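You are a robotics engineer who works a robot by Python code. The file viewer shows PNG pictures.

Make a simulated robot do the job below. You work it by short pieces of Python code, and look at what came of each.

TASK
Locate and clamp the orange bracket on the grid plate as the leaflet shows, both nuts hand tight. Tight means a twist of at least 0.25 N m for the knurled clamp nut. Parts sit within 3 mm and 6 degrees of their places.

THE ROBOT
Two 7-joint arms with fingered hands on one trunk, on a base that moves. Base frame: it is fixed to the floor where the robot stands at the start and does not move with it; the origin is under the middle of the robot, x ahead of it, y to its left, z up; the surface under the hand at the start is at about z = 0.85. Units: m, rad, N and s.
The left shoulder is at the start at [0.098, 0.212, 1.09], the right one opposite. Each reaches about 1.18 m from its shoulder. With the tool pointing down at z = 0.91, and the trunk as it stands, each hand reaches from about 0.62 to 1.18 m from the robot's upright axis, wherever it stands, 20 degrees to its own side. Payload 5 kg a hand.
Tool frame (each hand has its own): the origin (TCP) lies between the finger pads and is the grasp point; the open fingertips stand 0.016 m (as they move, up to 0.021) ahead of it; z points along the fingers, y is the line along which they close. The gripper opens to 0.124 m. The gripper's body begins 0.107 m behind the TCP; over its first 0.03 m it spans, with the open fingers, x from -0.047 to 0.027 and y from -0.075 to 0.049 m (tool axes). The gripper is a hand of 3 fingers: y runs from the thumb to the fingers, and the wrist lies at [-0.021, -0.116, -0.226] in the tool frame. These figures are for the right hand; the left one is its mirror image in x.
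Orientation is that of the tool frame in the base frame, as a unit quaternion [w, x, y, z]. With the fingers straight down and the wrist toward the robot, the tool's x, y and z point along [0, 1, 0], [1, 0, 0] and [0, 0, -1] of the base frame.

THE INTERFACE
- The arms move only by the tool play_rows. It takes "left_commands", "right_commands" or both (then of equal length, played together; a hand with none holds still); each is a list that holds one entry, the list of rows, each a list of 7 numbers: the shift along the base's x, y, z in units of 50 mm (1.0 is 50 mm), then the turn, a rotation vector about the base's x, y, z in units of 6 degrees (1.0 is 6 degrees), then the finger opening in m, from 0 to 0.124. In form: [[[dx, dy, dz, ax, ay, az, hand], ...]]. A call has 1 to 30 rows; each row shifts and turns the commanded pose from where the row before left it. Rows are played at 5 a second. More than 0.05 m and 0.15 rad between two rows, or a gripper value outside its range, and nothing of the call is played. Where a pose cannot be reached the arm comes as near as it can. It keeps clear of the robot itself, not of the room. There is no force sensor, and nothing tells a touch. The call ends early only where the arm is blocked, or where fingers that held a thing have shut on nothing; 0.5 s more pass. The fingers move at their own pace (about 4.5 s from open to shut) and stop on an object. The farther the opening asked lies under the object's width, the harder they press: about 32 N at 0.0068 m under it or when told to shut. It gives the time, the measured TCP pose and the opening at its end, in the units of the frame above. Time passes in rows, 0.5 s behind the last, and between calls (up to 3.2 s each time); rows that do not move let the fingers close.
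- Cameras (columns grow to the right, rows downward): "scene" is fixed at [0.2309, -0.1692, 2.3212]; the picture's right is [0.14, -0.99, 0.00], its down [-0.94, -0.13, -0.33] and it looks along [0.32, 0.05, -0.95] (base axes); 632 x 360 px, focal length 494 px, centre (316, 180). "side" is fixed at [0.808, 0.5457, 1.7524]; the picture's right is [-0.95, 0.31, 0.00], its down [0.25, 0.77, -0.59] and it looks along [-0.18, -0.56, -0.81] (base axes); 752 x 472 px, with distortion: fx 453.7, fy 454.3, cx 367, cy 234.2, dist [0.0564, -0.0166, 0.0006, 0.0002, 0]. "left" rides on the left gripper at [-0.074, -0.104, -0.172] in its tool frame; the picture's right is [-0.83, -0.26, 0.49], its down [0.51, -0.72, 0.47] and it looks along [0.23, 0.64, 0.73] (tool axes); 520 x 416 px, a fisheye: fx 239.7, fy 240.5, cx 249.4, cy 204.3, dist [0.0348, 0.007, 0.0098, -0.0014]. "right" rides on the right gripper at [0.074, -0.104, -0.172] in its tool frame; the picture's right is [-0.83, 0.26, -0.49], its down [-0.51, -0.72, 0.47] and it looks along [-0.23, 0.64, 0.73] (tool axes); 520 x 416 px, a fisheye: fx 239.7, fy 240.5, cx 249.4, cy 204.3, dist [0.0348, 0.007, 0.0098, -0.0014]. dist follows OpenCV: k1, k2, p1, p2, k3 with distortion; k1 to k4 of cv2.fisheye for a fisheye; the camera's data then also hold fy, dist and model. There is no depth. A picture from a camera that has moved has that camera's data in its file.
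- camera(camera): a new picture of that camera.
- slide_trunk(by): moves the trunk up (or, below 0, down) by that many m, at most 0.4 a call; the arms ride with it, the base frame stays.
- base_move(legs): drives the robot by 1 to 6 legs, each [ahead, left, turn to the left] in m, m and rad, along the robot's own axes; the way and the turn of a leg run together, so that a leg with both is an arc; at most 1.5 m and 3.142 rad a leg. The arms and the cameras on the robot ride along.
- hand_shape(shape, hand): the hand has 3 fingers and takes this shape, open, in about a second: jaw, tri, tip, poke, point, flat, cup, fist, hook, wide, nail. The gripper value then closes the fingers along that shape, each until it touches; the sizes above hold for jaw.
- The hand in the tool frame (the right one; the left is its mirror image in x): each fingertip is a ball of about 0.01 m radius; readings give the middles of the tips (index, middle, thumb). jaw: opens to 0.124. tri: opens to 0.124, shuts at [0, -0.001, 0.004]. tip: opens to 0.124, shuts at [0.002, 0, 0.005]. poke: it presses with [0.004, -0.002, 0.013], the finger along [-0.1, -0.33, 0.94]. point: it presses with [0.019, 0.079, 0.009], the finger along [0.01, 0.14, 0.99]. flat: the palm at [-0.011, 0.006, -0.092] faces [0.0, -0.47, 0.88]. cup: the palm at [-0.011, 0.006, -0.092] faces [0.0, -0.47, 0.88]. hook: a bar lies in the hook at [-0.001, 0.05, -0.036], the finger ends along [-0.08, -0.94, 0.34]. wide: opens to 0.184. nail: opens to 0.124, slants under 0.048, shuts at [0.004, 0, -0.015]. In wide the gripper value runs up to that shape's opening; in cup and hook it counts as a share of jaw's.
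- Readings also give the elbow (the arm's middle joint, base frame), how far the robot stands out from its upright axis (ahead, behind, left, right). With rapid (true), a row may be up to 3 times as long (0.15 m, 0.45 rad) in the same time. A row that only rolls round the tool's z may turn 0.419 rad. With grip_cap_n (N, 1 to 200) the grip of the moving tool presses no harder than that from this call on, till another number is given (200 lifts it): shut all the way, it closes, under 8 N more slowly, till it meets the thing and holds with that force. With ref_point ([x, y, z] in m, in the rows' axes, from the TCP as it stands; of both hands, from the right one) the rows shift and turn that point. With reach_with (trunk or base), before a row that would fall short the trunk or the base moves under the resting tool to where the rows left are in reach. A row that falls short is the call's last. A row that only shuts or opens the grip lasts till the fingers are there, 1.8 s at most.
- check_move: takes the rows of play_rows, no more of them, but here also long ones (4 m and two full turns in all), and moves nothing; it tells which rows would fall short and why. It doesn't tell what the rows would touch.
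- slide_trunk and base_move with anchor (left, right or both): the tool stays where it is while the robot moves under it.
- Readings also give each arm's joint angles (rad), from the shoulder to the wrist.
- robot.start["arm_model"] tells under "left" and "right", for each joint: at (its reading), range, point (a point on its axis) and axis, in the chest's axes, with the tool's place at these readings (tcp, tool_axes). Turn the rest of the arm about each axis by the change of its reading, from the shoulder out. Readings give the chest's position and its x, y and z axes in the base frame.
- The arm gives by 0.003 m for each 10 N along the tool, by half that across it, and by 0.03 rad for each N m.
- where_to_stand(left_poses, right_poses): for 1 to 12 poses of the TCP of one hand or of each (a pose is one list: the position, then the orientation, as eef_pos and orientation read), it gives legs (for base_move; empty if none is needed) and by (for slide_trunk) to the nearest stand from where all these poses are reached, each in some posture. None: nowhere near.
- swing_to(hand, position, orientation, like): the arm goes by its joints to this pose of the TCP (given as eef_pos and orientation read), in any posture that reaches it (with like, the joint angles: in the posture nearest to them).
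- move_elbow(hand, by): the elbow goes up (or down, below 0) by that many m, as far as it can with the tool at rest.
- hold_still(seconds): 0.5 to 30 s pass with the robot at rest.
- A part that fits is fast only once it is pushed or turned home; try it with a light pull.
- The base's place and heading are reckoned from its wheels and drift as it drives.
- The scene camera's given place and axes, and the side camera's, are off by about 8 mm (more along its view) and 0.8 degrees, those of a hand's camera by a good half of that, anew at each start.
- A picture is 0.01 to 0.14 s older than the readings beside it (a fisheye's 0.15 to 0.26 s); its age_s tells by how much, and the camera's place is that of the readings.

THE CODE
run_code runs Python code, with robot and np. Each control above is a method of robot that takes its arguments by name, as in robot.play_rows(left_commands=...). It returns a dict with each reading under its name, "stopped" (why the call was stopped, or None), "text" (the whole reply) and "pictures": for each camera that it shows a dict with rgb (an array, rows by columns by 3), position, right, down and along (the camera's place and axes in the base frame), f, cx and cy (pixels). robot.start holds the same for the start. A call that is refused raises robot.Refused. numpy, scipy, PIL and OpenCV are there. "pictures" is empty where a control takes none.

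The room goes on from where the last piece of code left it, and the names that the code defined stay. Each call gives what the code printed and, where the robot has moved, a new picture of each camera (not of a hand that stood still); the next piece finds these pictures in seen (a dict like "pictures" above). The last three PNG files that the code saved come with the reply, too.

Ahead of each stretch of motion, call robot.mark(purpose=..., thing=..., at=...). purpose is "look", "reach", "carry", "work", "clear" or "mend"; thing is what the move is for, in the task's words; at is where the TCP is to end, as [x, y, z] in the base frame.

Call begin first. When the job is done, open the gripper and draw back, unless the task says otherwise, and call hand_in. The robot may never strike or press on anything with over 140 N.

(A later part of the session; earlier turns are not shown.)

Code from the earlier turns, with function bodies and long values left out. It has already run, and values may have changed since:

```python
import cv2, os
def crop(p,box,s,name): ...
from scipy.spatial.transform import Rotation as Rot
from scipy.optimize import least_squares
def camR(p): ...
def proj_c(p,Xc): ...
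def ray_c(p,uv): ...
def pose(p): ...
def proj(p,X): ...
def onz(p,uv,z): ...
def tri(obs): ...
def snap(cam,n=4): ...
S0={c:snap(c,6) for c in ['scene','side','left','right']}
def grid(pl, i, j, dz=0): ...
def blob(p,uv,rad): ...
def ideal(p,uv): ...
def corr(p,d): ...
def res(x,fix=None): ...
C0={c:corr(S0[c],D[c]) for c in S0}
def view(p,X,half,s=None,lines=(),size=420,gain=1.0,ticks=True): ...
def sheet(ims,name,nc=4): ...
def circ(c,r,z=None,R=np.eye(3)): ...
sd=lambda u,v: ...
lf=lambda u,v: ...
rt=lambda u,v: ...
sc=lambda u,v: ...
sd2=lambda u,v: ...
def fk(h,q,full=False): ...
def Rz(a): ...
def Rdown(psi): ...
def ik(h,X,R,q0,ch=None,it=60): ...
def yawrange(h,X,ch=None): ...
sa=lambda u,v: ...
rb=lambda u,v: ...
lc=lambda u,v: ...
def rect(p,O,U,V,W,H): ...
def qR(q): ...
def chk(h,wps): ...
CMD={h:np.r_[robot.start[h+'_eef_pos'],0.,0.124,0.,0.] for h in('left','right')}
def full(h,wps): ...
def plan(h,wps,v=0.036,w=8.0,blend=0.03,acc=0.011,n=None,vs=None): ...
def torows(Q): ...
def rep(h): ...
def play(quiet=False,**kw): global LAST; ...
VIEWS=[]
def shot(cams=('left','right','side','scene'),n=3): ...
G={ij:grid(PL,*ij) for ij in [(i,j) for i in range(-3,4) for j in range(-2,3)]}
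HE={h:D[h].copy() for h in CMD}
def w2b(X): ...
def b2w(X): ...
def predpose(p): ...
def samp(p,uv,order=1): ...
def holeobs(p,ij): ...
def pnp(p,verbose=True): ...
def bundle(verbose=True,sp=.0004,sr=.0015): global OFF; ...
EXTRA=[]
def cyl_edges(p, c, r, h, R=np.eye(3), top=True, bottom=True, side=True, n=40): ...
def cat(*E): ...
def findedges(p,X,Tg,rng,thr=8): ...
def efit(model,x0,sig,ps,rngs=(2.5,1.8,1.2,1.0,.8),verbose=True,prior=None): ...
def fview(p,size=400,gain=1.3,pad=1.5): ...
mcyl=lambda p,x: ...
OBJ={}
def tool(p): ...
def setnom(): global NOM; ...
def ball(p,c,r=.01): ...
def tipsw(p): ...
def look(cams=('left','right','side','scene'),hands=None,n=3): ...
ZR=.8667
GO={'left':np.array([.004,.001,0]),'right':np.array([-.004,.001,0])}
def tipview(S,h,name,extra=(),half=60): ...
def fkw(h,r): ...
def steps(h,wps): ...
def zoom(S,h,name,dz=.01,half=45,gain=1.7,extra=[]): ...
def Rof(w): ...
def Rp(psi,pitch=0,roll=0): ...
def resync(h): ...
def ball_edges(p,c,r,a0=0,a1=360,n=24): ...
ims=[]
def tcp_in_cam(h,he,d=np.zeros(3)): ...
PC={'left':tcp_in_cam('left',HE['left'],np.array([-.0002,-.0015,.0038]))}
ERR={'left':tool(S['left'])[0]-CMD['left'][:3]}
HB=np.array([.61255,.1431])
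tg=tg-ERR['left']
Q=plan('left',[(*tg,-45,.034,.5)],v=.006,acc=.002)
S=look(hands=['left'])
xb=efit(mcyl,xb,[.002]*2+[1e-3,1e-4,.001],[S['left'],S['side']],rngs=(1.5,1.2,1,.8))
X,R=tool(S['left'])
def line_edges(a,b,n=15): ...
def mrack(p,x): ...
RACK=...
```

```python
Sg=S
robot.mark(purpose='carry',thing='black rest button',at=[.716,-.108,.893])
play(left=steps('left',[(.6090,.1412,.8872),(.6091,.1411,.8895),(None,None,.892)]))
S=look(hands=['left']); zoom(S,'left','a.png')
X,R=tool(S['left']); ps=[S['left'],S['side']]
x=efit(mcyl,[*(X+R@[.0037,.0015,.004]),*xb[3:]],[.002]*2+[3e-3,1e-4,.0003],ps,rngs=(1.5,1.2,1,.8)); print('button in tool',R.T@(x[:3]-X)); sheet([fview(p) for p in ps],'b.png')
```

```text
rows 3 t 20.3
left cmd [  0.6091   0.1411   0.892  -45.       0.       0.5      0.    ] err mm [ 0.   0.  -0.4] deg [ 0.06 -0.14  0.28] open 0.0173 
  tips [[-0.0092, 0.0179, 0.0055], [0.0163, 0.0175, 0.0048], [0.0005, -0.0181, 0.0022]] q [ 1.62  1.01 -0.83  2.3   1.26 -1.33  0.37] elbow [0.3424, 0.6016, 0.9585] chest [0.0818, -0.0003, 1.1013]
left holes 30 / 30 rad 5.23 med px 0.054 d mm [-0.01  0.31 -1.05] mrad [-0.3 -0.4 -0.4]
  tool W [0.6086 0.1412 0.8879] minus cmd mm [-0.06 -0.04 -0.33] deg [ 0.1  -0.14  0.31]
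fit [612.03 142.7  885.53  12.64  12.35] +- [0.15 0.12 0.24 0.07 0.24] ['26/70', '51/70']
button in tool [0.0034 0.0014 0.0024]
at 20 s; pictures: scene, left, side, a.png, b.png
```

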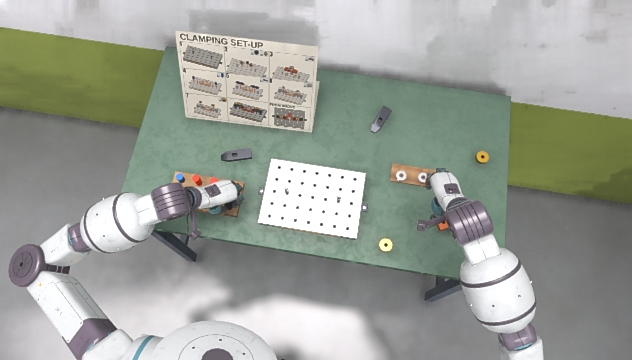

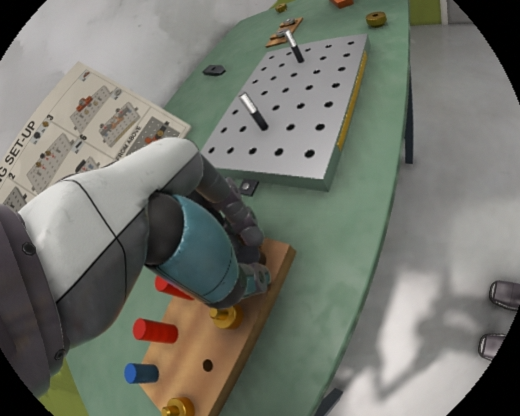

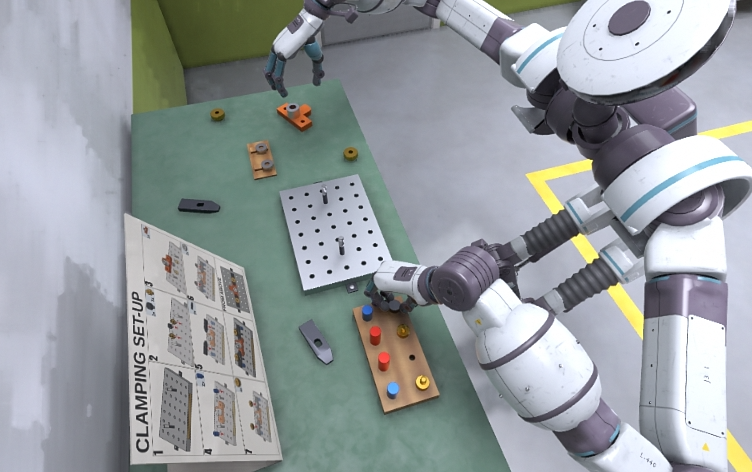

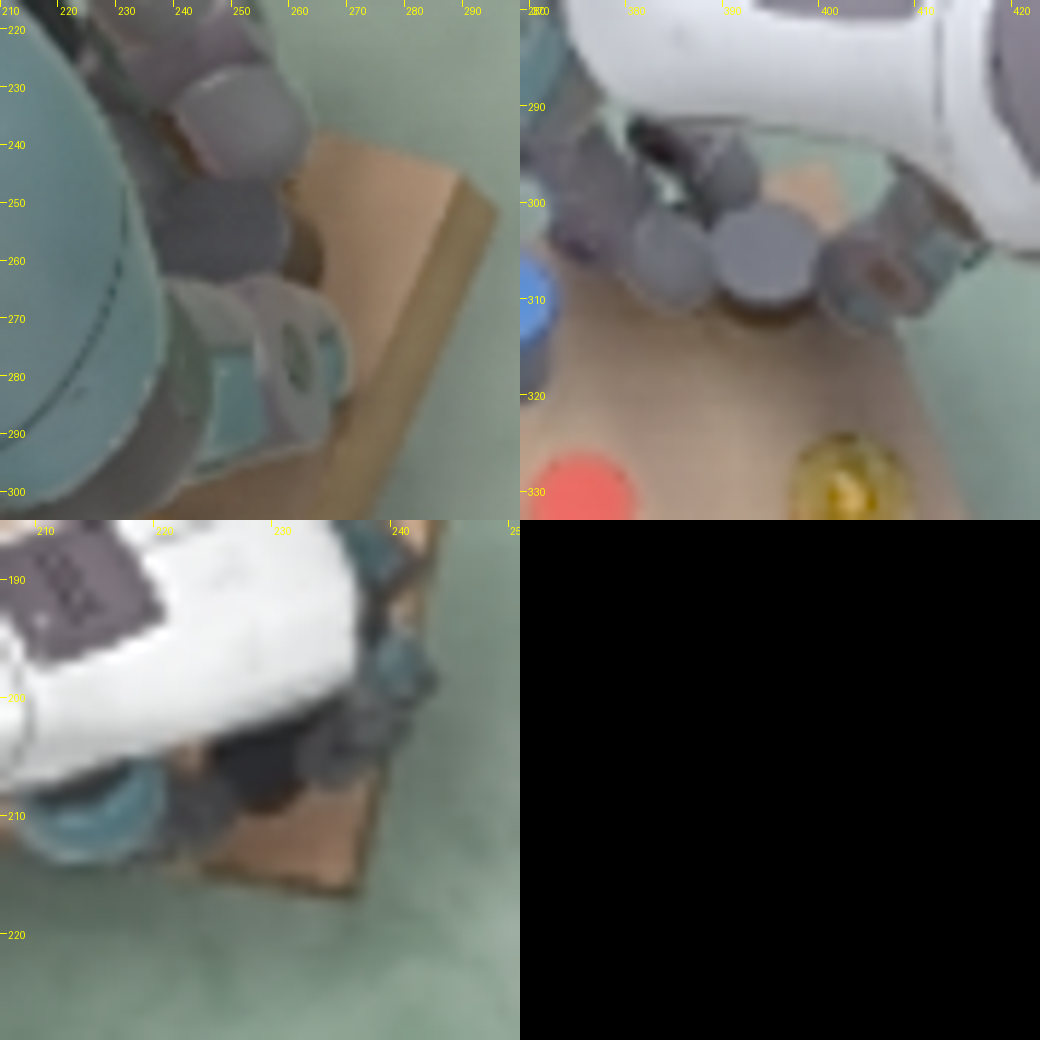

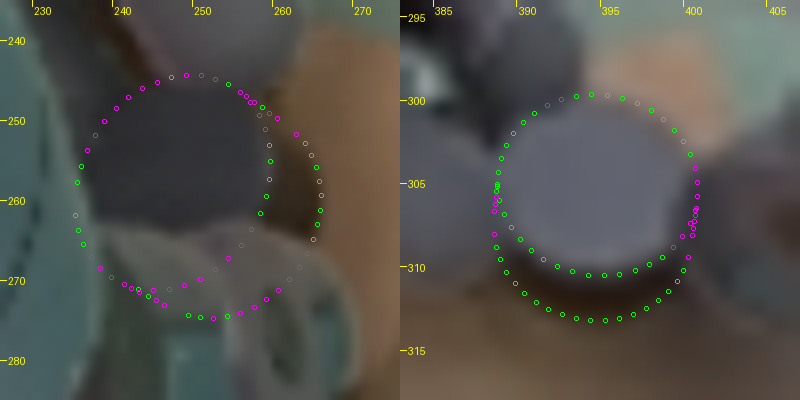

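```python
play(left=plan('left',[(.6094,.1413,.925)],v=.007,acc=.003))
S=look(hands=['left']); zoom(S,'left','a.png')
X,R=tool(S['left']); ps=[S['left'],S['side']]
x=efit(mcyl,[*(X+R@[.0035,.0015,.003]),*xb[3:]],[.002]*2+[3e-3,1e-4,.0003],ps,rngs=(1.5,1.2,1,.8)); print('button in tool',R.T@(x[:3]-X)); sheet([fview(p) for p in ps]+[view(V['left'],(252,258),22,size=400,gain=2) for V in (Sg,S)],'b.png',2)
```

```text
STOPPED stopped in row 8 (left hand): the held thing left the tool; the commanded pose is now the measured one
t: 22.0
left_eef_pos: [0.6093, 0.1418, 0.9249]
left_orientation: [0.004, 0.923, 0.385, 0.003]
left_opening: 0.0031
left_shape: jaw
left_fingertips: [[-0.0091, 0.013, 0.0052], [0.0155, 0.0111, 0.0048], [0.0001, -0.0111, 0.003]]
left_joint angles: [1.674, 0.997, -0.803, 2.29, 1.314, -1.377, 0.374]
left_elbow: [0.3545, 0.6004, 0.9721]
right_eef_pos: [0.6663, -0.4407, 1.0403]
right_orientation: [0.003, 0.658, 0.753, 0.0]
right_opening: 0.07
right_shape: jaw
right_fingertips: [[0.008, 0.0441, 0.0046], [-0.0146, 0.0451, 0.0048], [-0.0004, -0.046, 0.0037]]
right_joint angles: [1.909, 1.412, -0.852, 2.011, -1.71, 1.396, -2.698]
right_elbow: [0.2045, -0.6791, 1.087]
left joints allow a turn about the tool's z of: [3.491, -2.443]
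trunk travel left (down, up): [-0.28, 0.284]
robot x, y, heading: [0.0008, 0.0025, 0.003]
stands out: [0.754, 0.297, 0.69, 0.764]
chest position: [0.0817, -0.0004, 1.1013]
chest axes: [[0.8097, 0.0, -0.5869], [0.0, 1.0, 0.0001], [0.5869, 0.0, 0.8097]]
stopped in row 8 (left hand): the held thing left the tool; the commanded pose is now the measured one
rows 8 t 22.0
left cmd [  0.6094   0.1413   0.925  -45.       0.       0.5      0.    ] err mm [-0.1  0.5 -0.1] deg [ 0.06 -0.14  0.28] open 0.0031 
  tips [[-0.0091, 0.013, 0.0052], [0.0155, 0.0111, 0.0048], [0.0001, -0.0111, 0.003]] q [ 1.67  1.   -0.8   2.29  1.31 -1.38  0.37] elbow [0.3545, 0.6004, 0.9721] chest [0.0817, -0.0004, 1.1013]
left holes 30 / 30 rad 5.2 med px 0.049 d mm [ 0.62 -0.61 -3.13] mrad [ 0.  -1.  -0.4]
  tool W [0.6094 0.1411 0.92  ] minus cmd mm [ 0.43 -0.33 -1.28] deg [ 0.05 -0.19  0.31]
fit [614.72 142.57 915.12  12.74  12.43] +- [0.29 0.16 0.41 0.08 0.3 ] ['12/70', '14/70']
button in tool [0.0047 0.0027 0.0049]
at 22 s; pictures: scene, left, side, a.png, b.png
```

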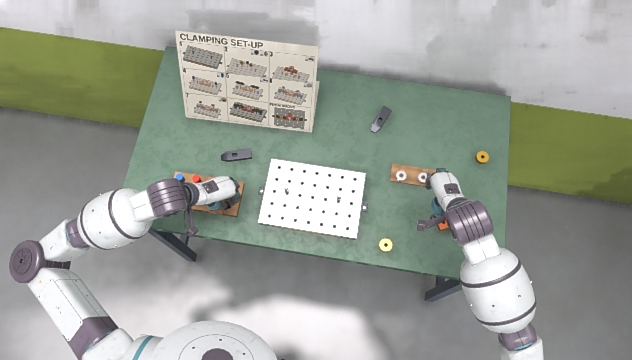

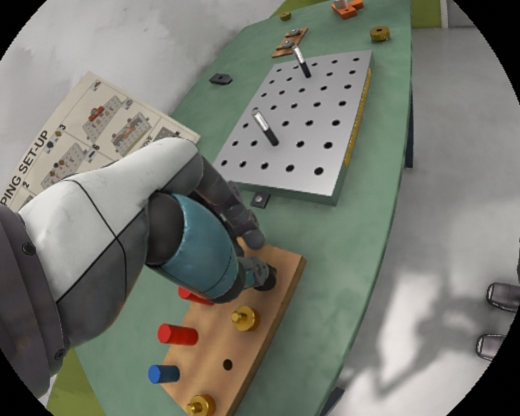

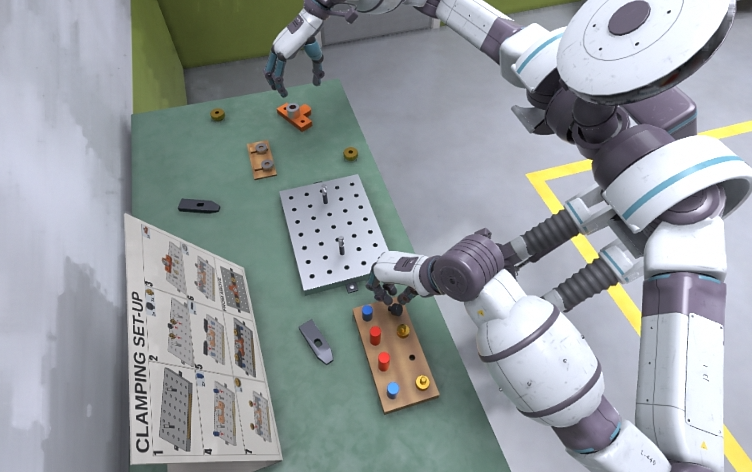

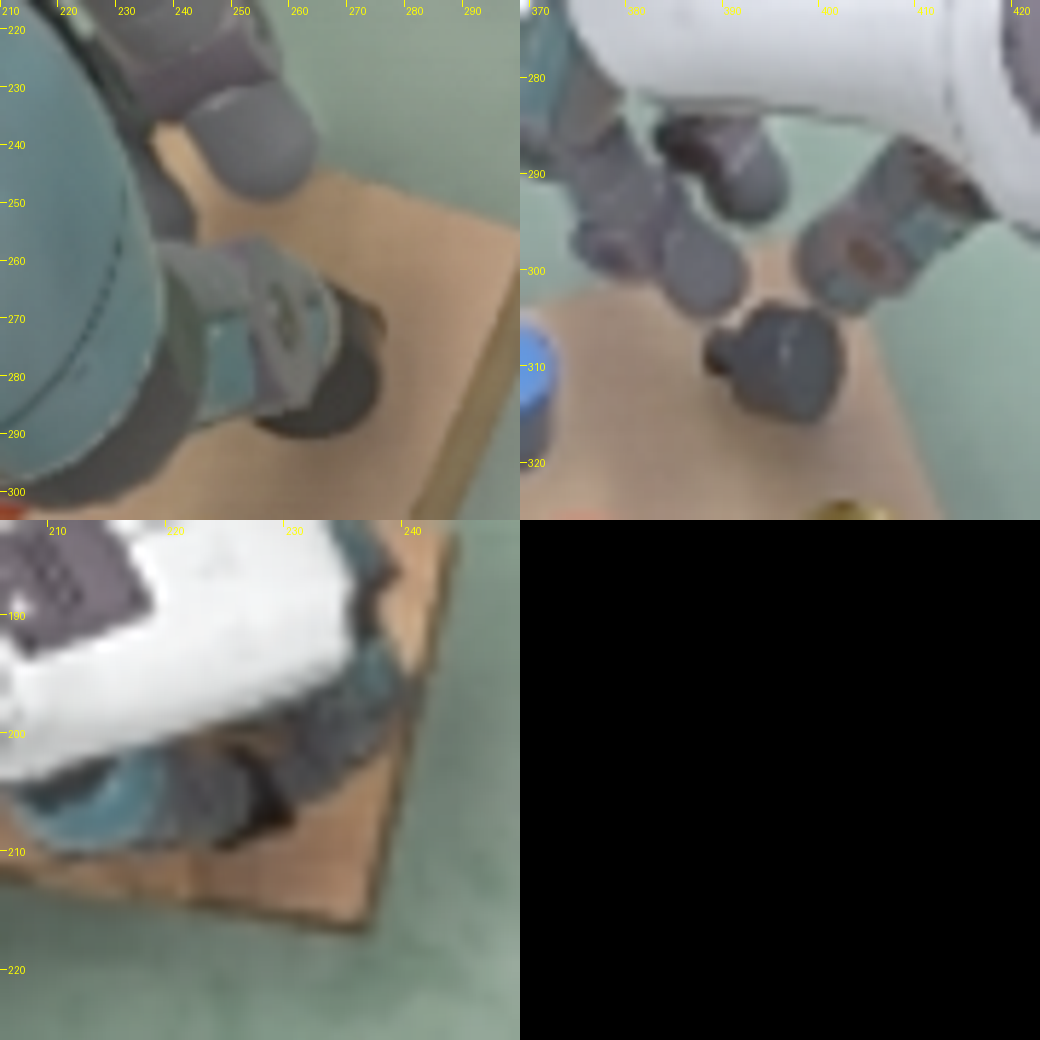

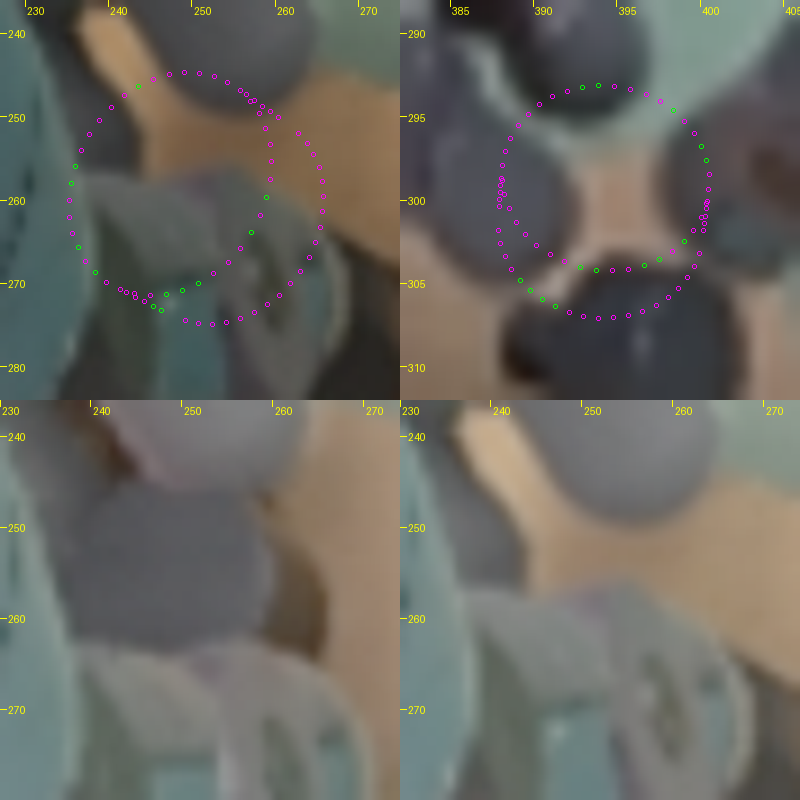

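```python
S=look(hands=['left'],n=8); CMD['left'][:3]=w2b(tool(S['left'])[0]); S['left']['cmd']=CMD['left'].copy()
c=np.array([.610,.147,.878])
sheet([view(S[k],c,hf,size=600,gain=g) for k,hf,g in(('left',28,2.2),('side',14,2.4),('scene',12,2))]+[view(S['side'],c,14,size=600,gain=2.4,lines=[circ([.61265,.14297,ZR],.0058)])],'a.png',2)
print(np.abs(S['side']['rgbf']-VIEWS[-2]['side']['rgbf'])[295:320,385:410].max())
```

```text
left holes 30 / 30 rad 5.21 med px 0.049 d mm [ 0.63 -0.6  -3.15] mrad [ 0.1 -1.  -0.4]
  tool W [0.6094 0.1411 0.92  ] minus cmd mm [ 0.44 -0.33 -1.29] deg [ 0.05 -0.19  0.31]
2.0416666666666643
at 22 s; pictures: a.png
```

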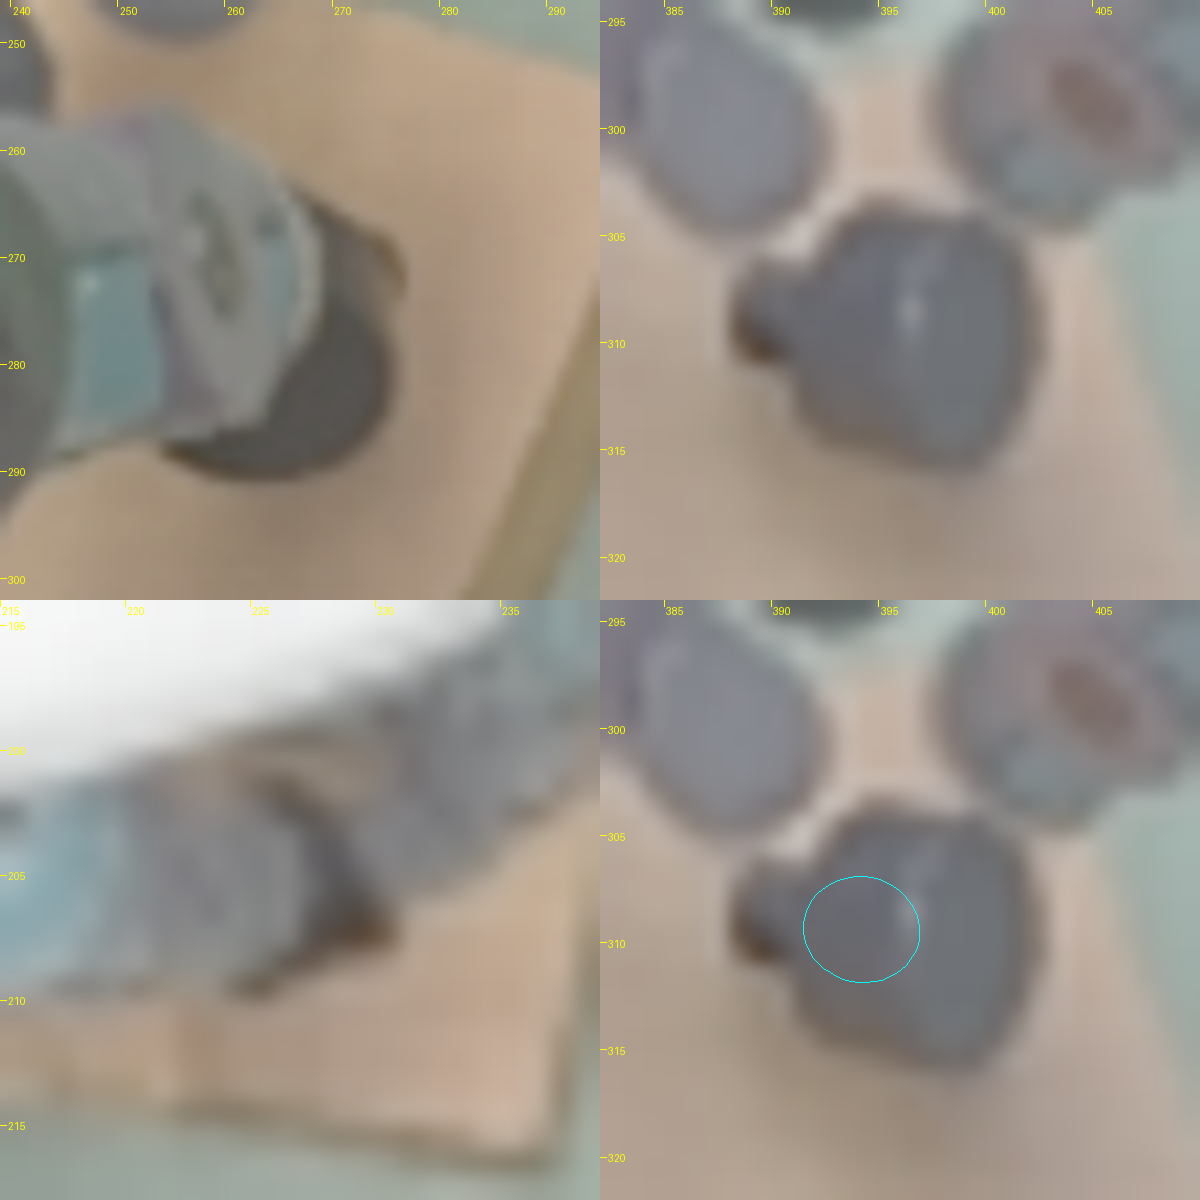

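```python
def axR(az,el):
    a=np.array([np.cos(el)*np.cos(az),np.cos(el)*np.sin(az),np.sin(el)]); b=np.array([-np.sin(az),np.cos(az),0]); return np.c_[np.cross(b,a),b,a]
def mlying(p,x): return cyl_edges(p,x[:3],x[5],x[6],R=axR(x[3],x[4]))
S['left']['mask']=[[(235,255),(257,255),(266,262),(270,270),(268,280),(263,287),(250,288),(235,290)]]
S['scene']['mask']=[[(215,200),(226,201),(227.5,206),(225,209),(215,210)],[(228,203),(238,198),(238,206),(229,207)]]
ps=[S['left'],S['side'],S['scene']]
c0,f=tri([(S['left'],(263,281)),(S['side'],(399.5,310))]); print(c0,f)
xl=efit(mlying,[*c0,np.radians(152),np.radians(25),.0128,.014],[.003]*3+[.3,.3,1e-4,.001],ps,rngs=(2,1.5,1.2,1,.8)); print(np.degrees(xl[3:5]))
Rl=axR(xl[3],xl[4])
def btn_lines(c,R,L=.016,rs=.0048): return [circ(c,.0128,R=R),circ(c-R[:,2]*.014,.0128,R=R),circ(c-R[:,2]*(.014+L),rs,R=R)]
print('lowest',[l[:,2].min() for l in btn_lines(xl[:3],Rl)])
sheet([fview(p,500,2,2) for p in ps]+[view(S[k],c,hf,size=500,gain=g,lines=btn_lines(xl[:3],Rl)) for k,hf,g in(('left',28,2.2),('side',14,2.4),('scene',12,2))],'a.png',3)
```

```text
[0.607  0.1555 0.8855] [ 0.0277  0.1862 -0.2722 -0.2832]
fit [ 607.19  155.72  884.43 2388.39  553.13   12.72   12.55] +- [ 0.18  0.14  0.3  23.01 22.69  0.09  0.36] ['28/70', '58/70', '27/70']
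[136.8445  31.6921]
lowest [np.float64(0.8735366422792815), np.float64(0.866181674092983), np.float64(0.8645830619540705)]
at 22 s; pictures: a.png
```

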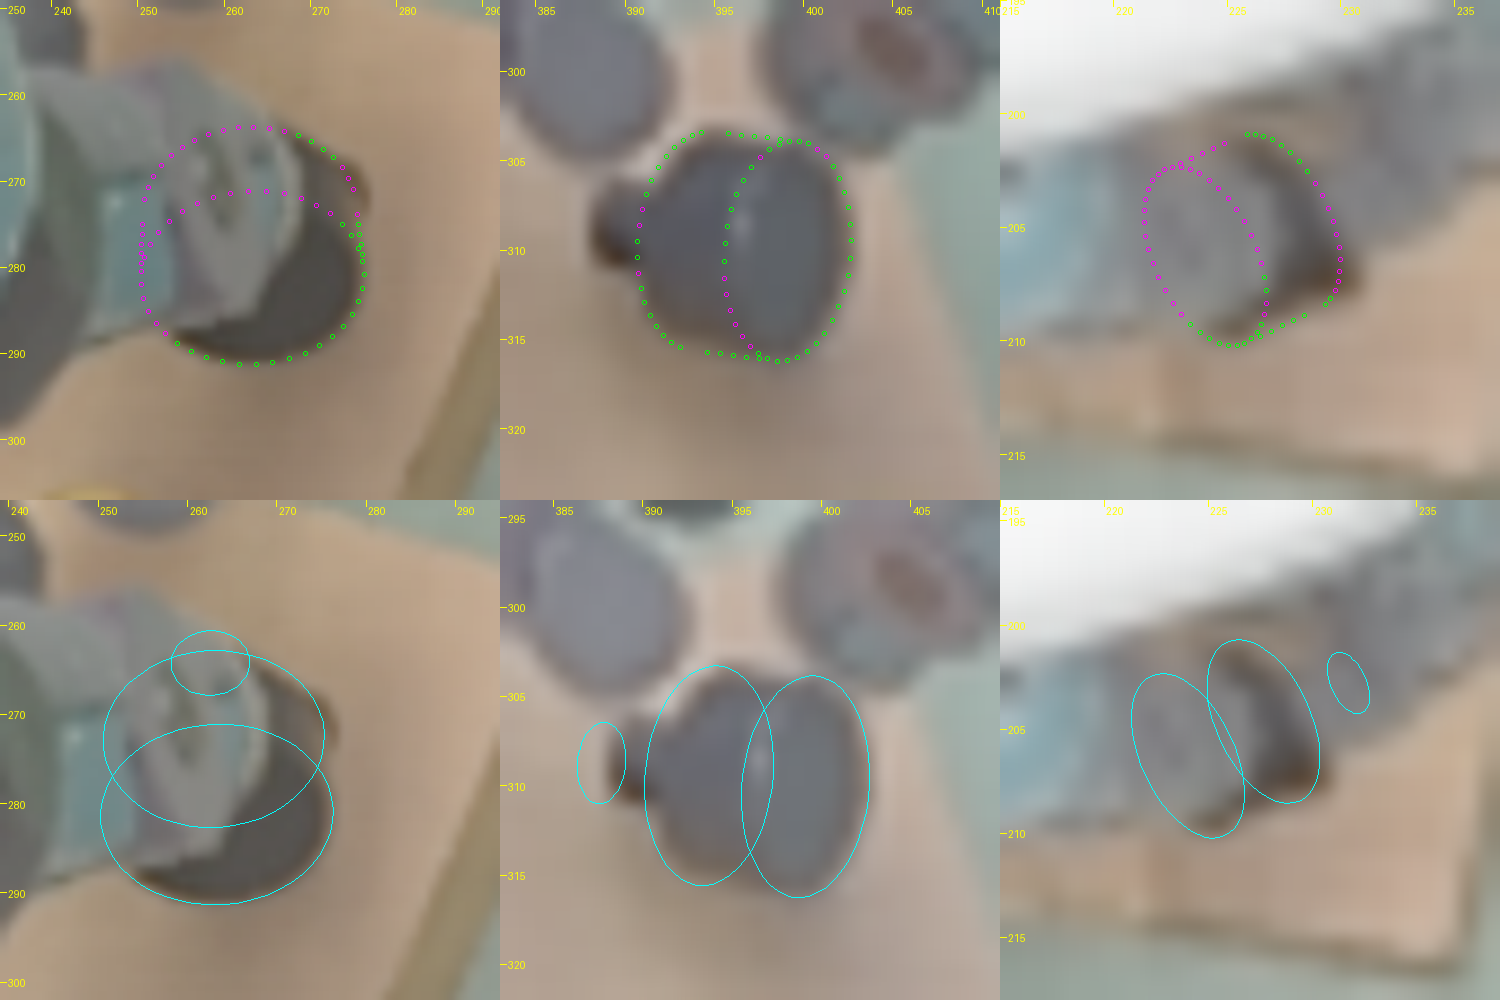

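```python
def rackhole(a,b): return RACK[:3]+Rz(np.degrees(RACK[3]))@[a,b,0]
HP=rackhole(-.03,.0825); ZR=.8668
GO['left']=np.array([.0036,.0019,.004])
tg=HP-Rp(-45,2.8)@GO['left']; tg[2]=.8875; tg=w2b(tg); print(tg)
Q=plan('left',[(.609,.155,.94,-45,.03,1),(tg[0],tg[1],.94,-45,.04,2.8),(*tg,-45,.037)],vs=[.03,.03,.014],blend=[.02,(.04,.015)])
robot.mark(purpose='reach',thing='brass locating pin',at=list(map(float,tg)))
play(left=Q)
S=look(hands=['left']); zoom(S,'left','a.png'); print(S['left']['age_s'],S['side']['age_s'])
X,R=tool(S['left']); print('hole in tool',R.T@(np.r_[HP[:2],X[2]-.004]-X))
```

```text
[0.6115 0.3067 0.8912]
rows 11 t 24.9
left cmd [  0.6115   0.3067   0.8912 -45.       0.037    2.8      0.    ] err mm [0.6 0.7 0.3] deg [ 0.34 -0.06  0.18] open 0.0368 
  tips [[-0.0093, 0.0277, 0.0046], [0.0162, 0.028, 0.0044], [0.0, -0.0286, 0.0036]] q [ 1.44  1.4  -0.7   2.2   1.57 -1.04 -0.04] elbow [0.1921, 0.6814, 1.0399] chest [0.0826, -0.0002, 1.1016]
left holes 24 / 24 rad 5.42 med px 0.047 d mm [-0.95 -0.41  0.01] mrad [-0.9 -1.3 -0.4]
  tool W [0.61   0.3066 0.8887] minus cmd mm [-1.15 -0.3   1.17] deg [0.22 0.01 0.24]
0.195 0.054
hole in tool [0.0046 0.0025 0.0041]
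at 25 s; pictures: scene, left, side, a.png
```

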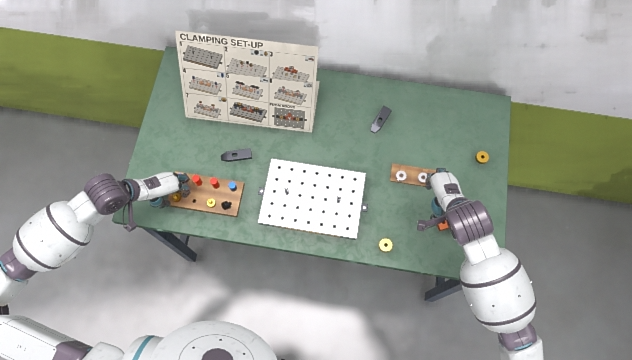

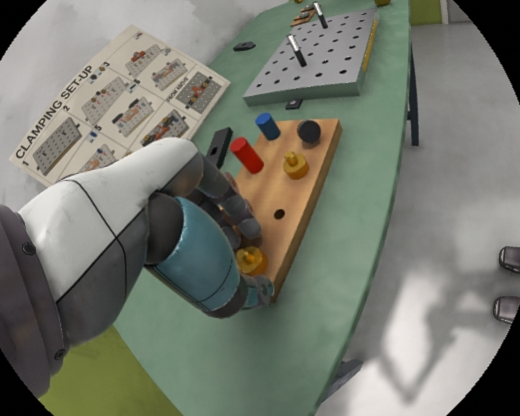

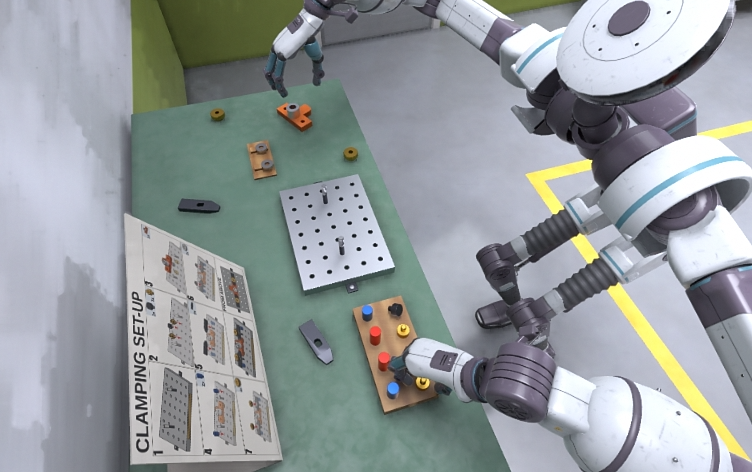

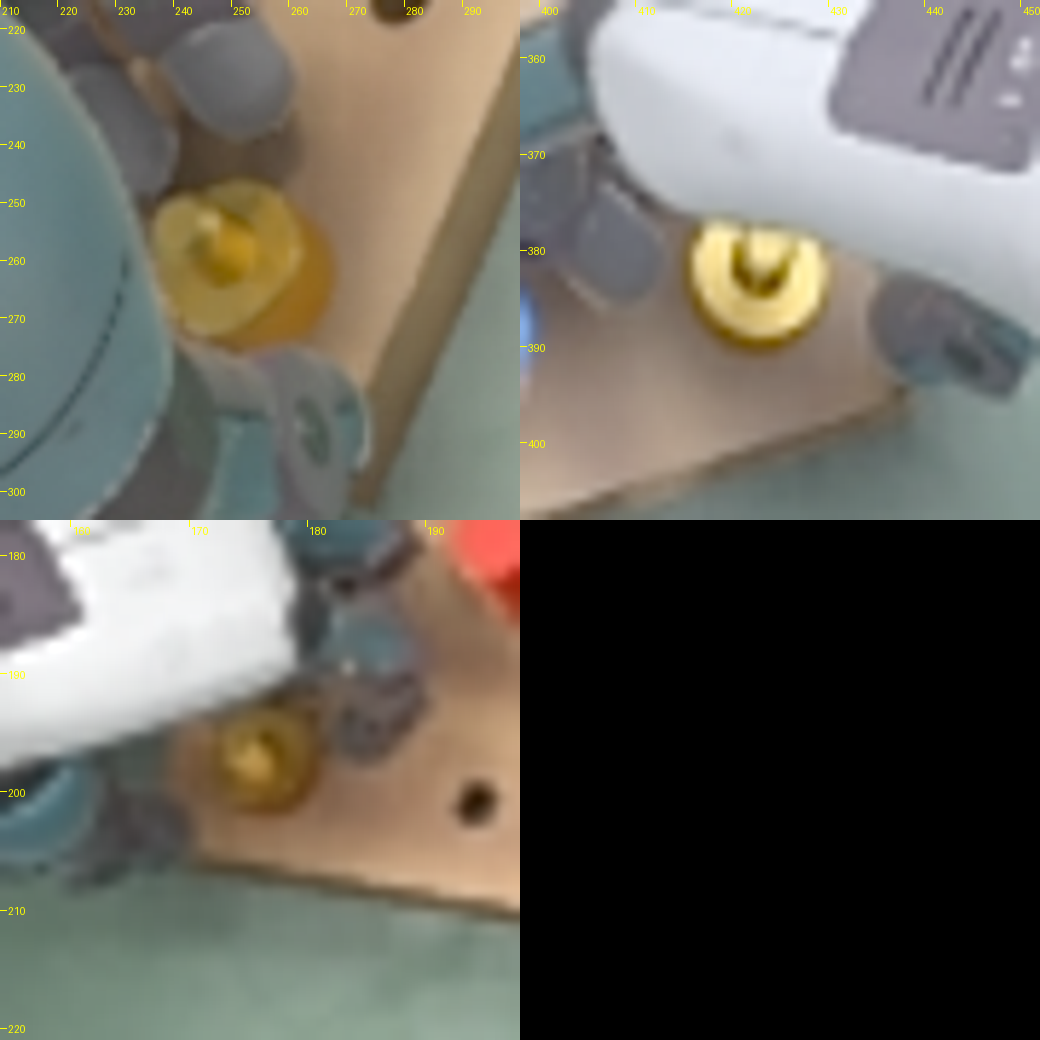

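```python
def refine(p,model,rngs=(1.5,1.,.8),verbose=True):
    R1,T1=p['R'].copy(),p['T'].copy(); Rp_,Tp_=predpose(p); d=np.zeros(6)
    Xs=np.array([G[k] for k in p['holes']]).reshape(-1,3); uv=np.array(list(p['holes'].values())).reshape(-1,2)
    for rng in rngs:
        X,Tg=model(p); e,nr,ok=findedges(p,X,Tg,rng); ok&=~inhand(p,proj(p,X))
        def f(d):
            R=R1@cv2.Rodrigues(d[3:])[0]; T=T1+d[:3]
            return np.r_[(proj_c(p,(Xs-T)@R)-uv).ravel()/.1,((proj_c(p,(X-T)@R)-e)*nr).sum(1)[ok]/.3,(T-Tp_)/.0015,cv2.Rodrigues(Rp_.T@R)[0].ravel()/.004]
        d=least_squares(f,d,loss='cauchy',f_scale=1.5,x_scale=1e-3).x; p['R'],p['T']=R1@cv2.Rodrigues(d[3:])[0],T1+d[:3]
    p['fit']=(X,ok&(np.abs(((proj(p,X)-e)*nr).sum(1))<.5))
    if verbose: print('refine',(d*1e3).round(2),p['fit'][1].sum(),'/',ok.sum(),'tool',tool(p)[0],'minus cmd',((w2b(tool(p)[0])-p['cmd'][:3])*1e3).round(2))
HM={'left':np.array([(0,195),(150,135),(195,132),(240,180),(265,225),(280,300),(230,325),(160,290),(60,380),(0,416)],np.float32),
    'right':np.array([(520,180),(350,132),(305,128),(265,170),(240,210),(218,305),(270,328),(350,275),(440,370),(520,400)],np.float32)}
def inhand(p,uv): return np.array([cv2.pointPolygonTest(HM[p['cam']],tuple(map(float,q)),False)>=0 for q in uv])
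OBJ['redL']=efit(mcyl,[*rackhole(.03,.0275)[:2],.911,.0105,.044],[.002]*5,[VIEWS[1]['left'],S0['left'],C0['side'],C0['scene']],rngs=(1.5,1.2,1,.8))
def mscene(p): return cat(mrack(p,RACK),cyl_edges(p,rackhole(-.03,.0275),.0057,0,bottom=False,side=False,n=16),mcyl(p,OBJ['redL']))
refine(S['left'],mscene); fview(S['left'],700,1.3,1.05).save('b.png')
ps=[S['left']]
xp=efit(mcyl,[*HP[:2],.8806,.0127,.0138],[.002]*2+[1e-5,3e-4,1e-4],ps,rngs=(1.5,1.2,1,.8)); X,R=tool(S['left']); print('pin in tool',R.T@(np.r_[xp[:2],X[2]-.004]-X),'hole',R.T@(np.r_[HP[:2],X[2]-.004]-X))
sheet([fview(S['left'],500),view(S['left'],OBJ['pinR'][:3],20,size=500,gain=1.5),view(S['left'],xl[:3],20,size=500,gain=2),view(S['scene'],xl[:3],12,size=500,gain=2),view(S['side'],xl[:3],14,size=500,gain=2),view(VIEWS[1]['left'],OBJ['pinL'][:3],18,size=500,gain=1.5)],'a.png',3)
```

```text
fit [674.5  252.06 911.32  10.43  44.31] +- [0.11 0.07 0.17 0.06 0.3 ] ['64/70', '60/70', '68/70', '67/70']
refine [ 0.23  0.34 -0.09  0.53  0.53  0.07] 45 / 49 tool [0.6101 0.3068 0.8886] minus cmd [-0.97 -0.11  1.07]
fit [615.41 308.3  880.6   12.87  13.79] +- [0.11 0.09 0.01 0.07 0.1 ] ['45/70']
pin in tool [0.0048 0.0025 0.0041] hole [0.0043 0.0025 0.0041]
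at 25 s; pictures: b.png, a.png
```

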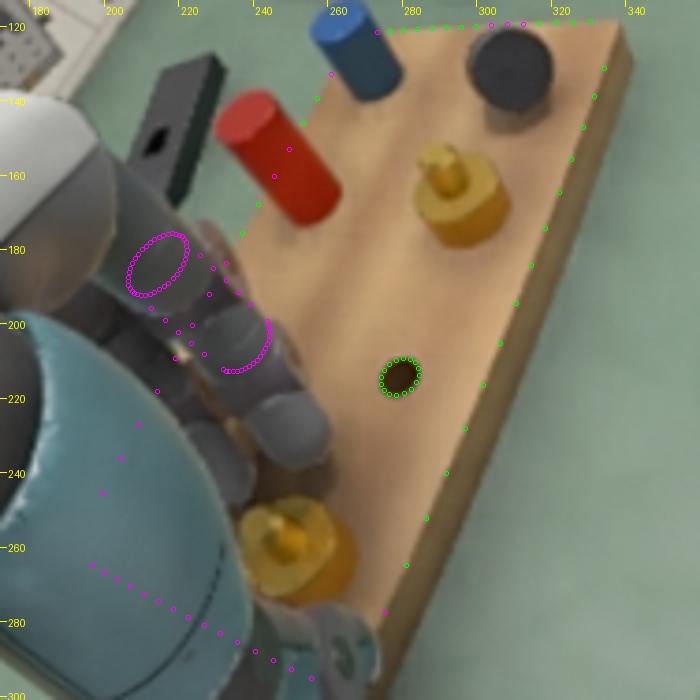

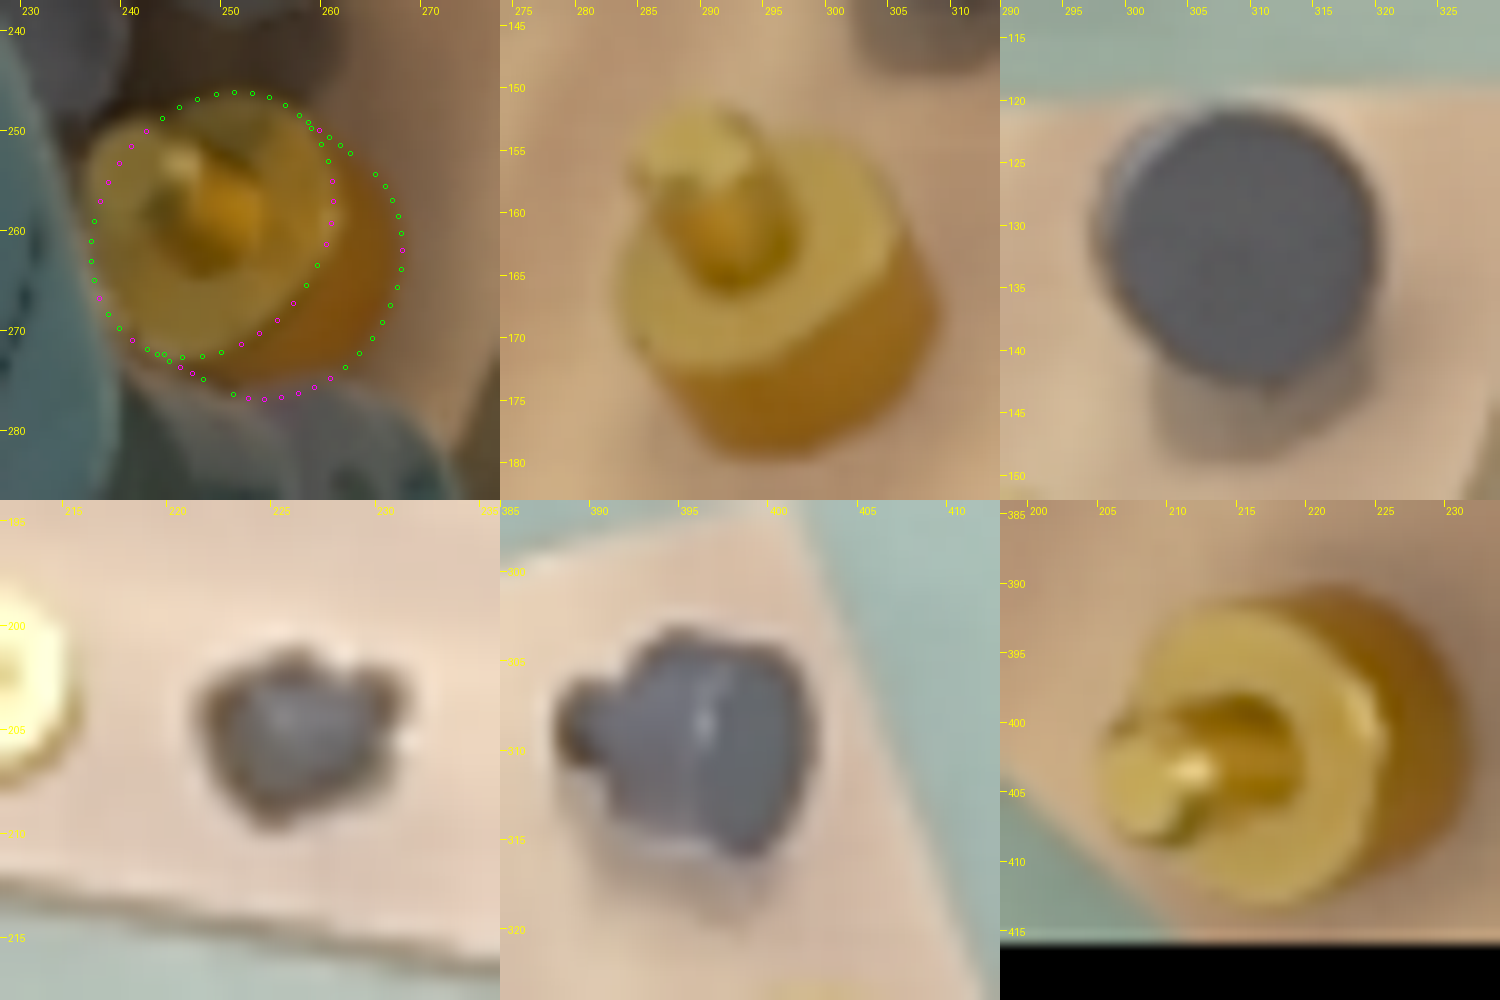

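```python
c=CMD['left'][:3]+[.0011,.0003,0]
robot.mark(purpose='reach',thing='brass locating pin',at=[float(c[0]),float(c[1]),float(c[2]-.0078)])
play(left=steps('left',[(c[0],c[1],c[2]-.002,None,.031),(None,None,c[2]-.0055),(None,None,c[2]-.0078),(None,None,None,None,0.)]+[(None,)*5]*2),grip_cap_n=12)
S=look(hands=['left']); refine(S['left'],mscene); zoom(S,'left','a.png')
def tiltR(x): return Rot.from_rotvec([x[0],x[1],0]).as_matrix()
def mpin(p,x):
    R=tiltR(x[3:5]); return cat(cyl_edges(p,x[:3],.0127,.0138,R=R),cyl_edges(p,x[:3]+R[:,2]*.009,.005,.009,R=R,top=False,n=20))
def heldfit(S,h,model,g,cams,sig=(.002,.002,.003,.05,.05),name='b.png',t0=(0,0)):
    X,R=tool(S[h]); ps=[S[c] for c in cams]
    x=efit(model,[*(X+R@g),*t0],sig,ps,rngs=(2,1.5,1.2,1,.8)); print('in tool',(R.T@(x[:3]-X)*1e3).round(2),'tilt deg',np.degrees(x[3:5]).round(1),'axis in tool',(R.T@tiltR(x[3:5])[:,2]).round(3))
    sheet([fview(p,450,1.5) for p in ps],name); return x
xp=heldfit(S,'left',mpin,[.0036,.0019,.003],['left','side','scene'])
```

```text
rows 6 t 26.8
left cmd [  0.6126   0.307    0.8834 -45.       0.       2.8      0.    ] err mm [-1.6 -0.5  2.3] deg [ 0.34 -0.06  0.18] open 0.023 
  tips [[-0.0083, 0.0186, 0.0036], [0.0158, 0.02, 0.0042], [-0.0002, -0.0177, 0.0023]] q [ 1.44  1.4  -0.7   2.2   1.57 -1.04 -0.04] elbow [0.1914, 0.6802, 1.0369] chest [0.0823, -0.0003, 1.1016]
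left holes 23 / 23 rad 5.36 med px 0.073 d mm [-0.66 -0.89 -0.77] mrad [-0.7 -1.5 -2.2]
  tool W [0.6107 0.307  0.8832] minus cmd mm [-1.52 -0.22  3.49] deg [ 0.24 -0.03  0.24]
refine [ 0.26  0.01 -0.12  0.35  0.35  0.17] 45 / 48 tool [0.6109 0.3069 0.8831] minus cmd [-1.28 -0.31  3.36]
fit [615.58 308.22 879.93 -42.76 -47.91] +- [ 0.13  0.06  0.22 11.19 13.42] ['44/90', '59/90', '60/90']
in tool [4.21 2.22 3.25] tilt deg [-2.4 -2.7] axis in tool [-0.    -0.018 -1.   ]
at 27 s; pictures: scene, left, side, a.png, b.png
```

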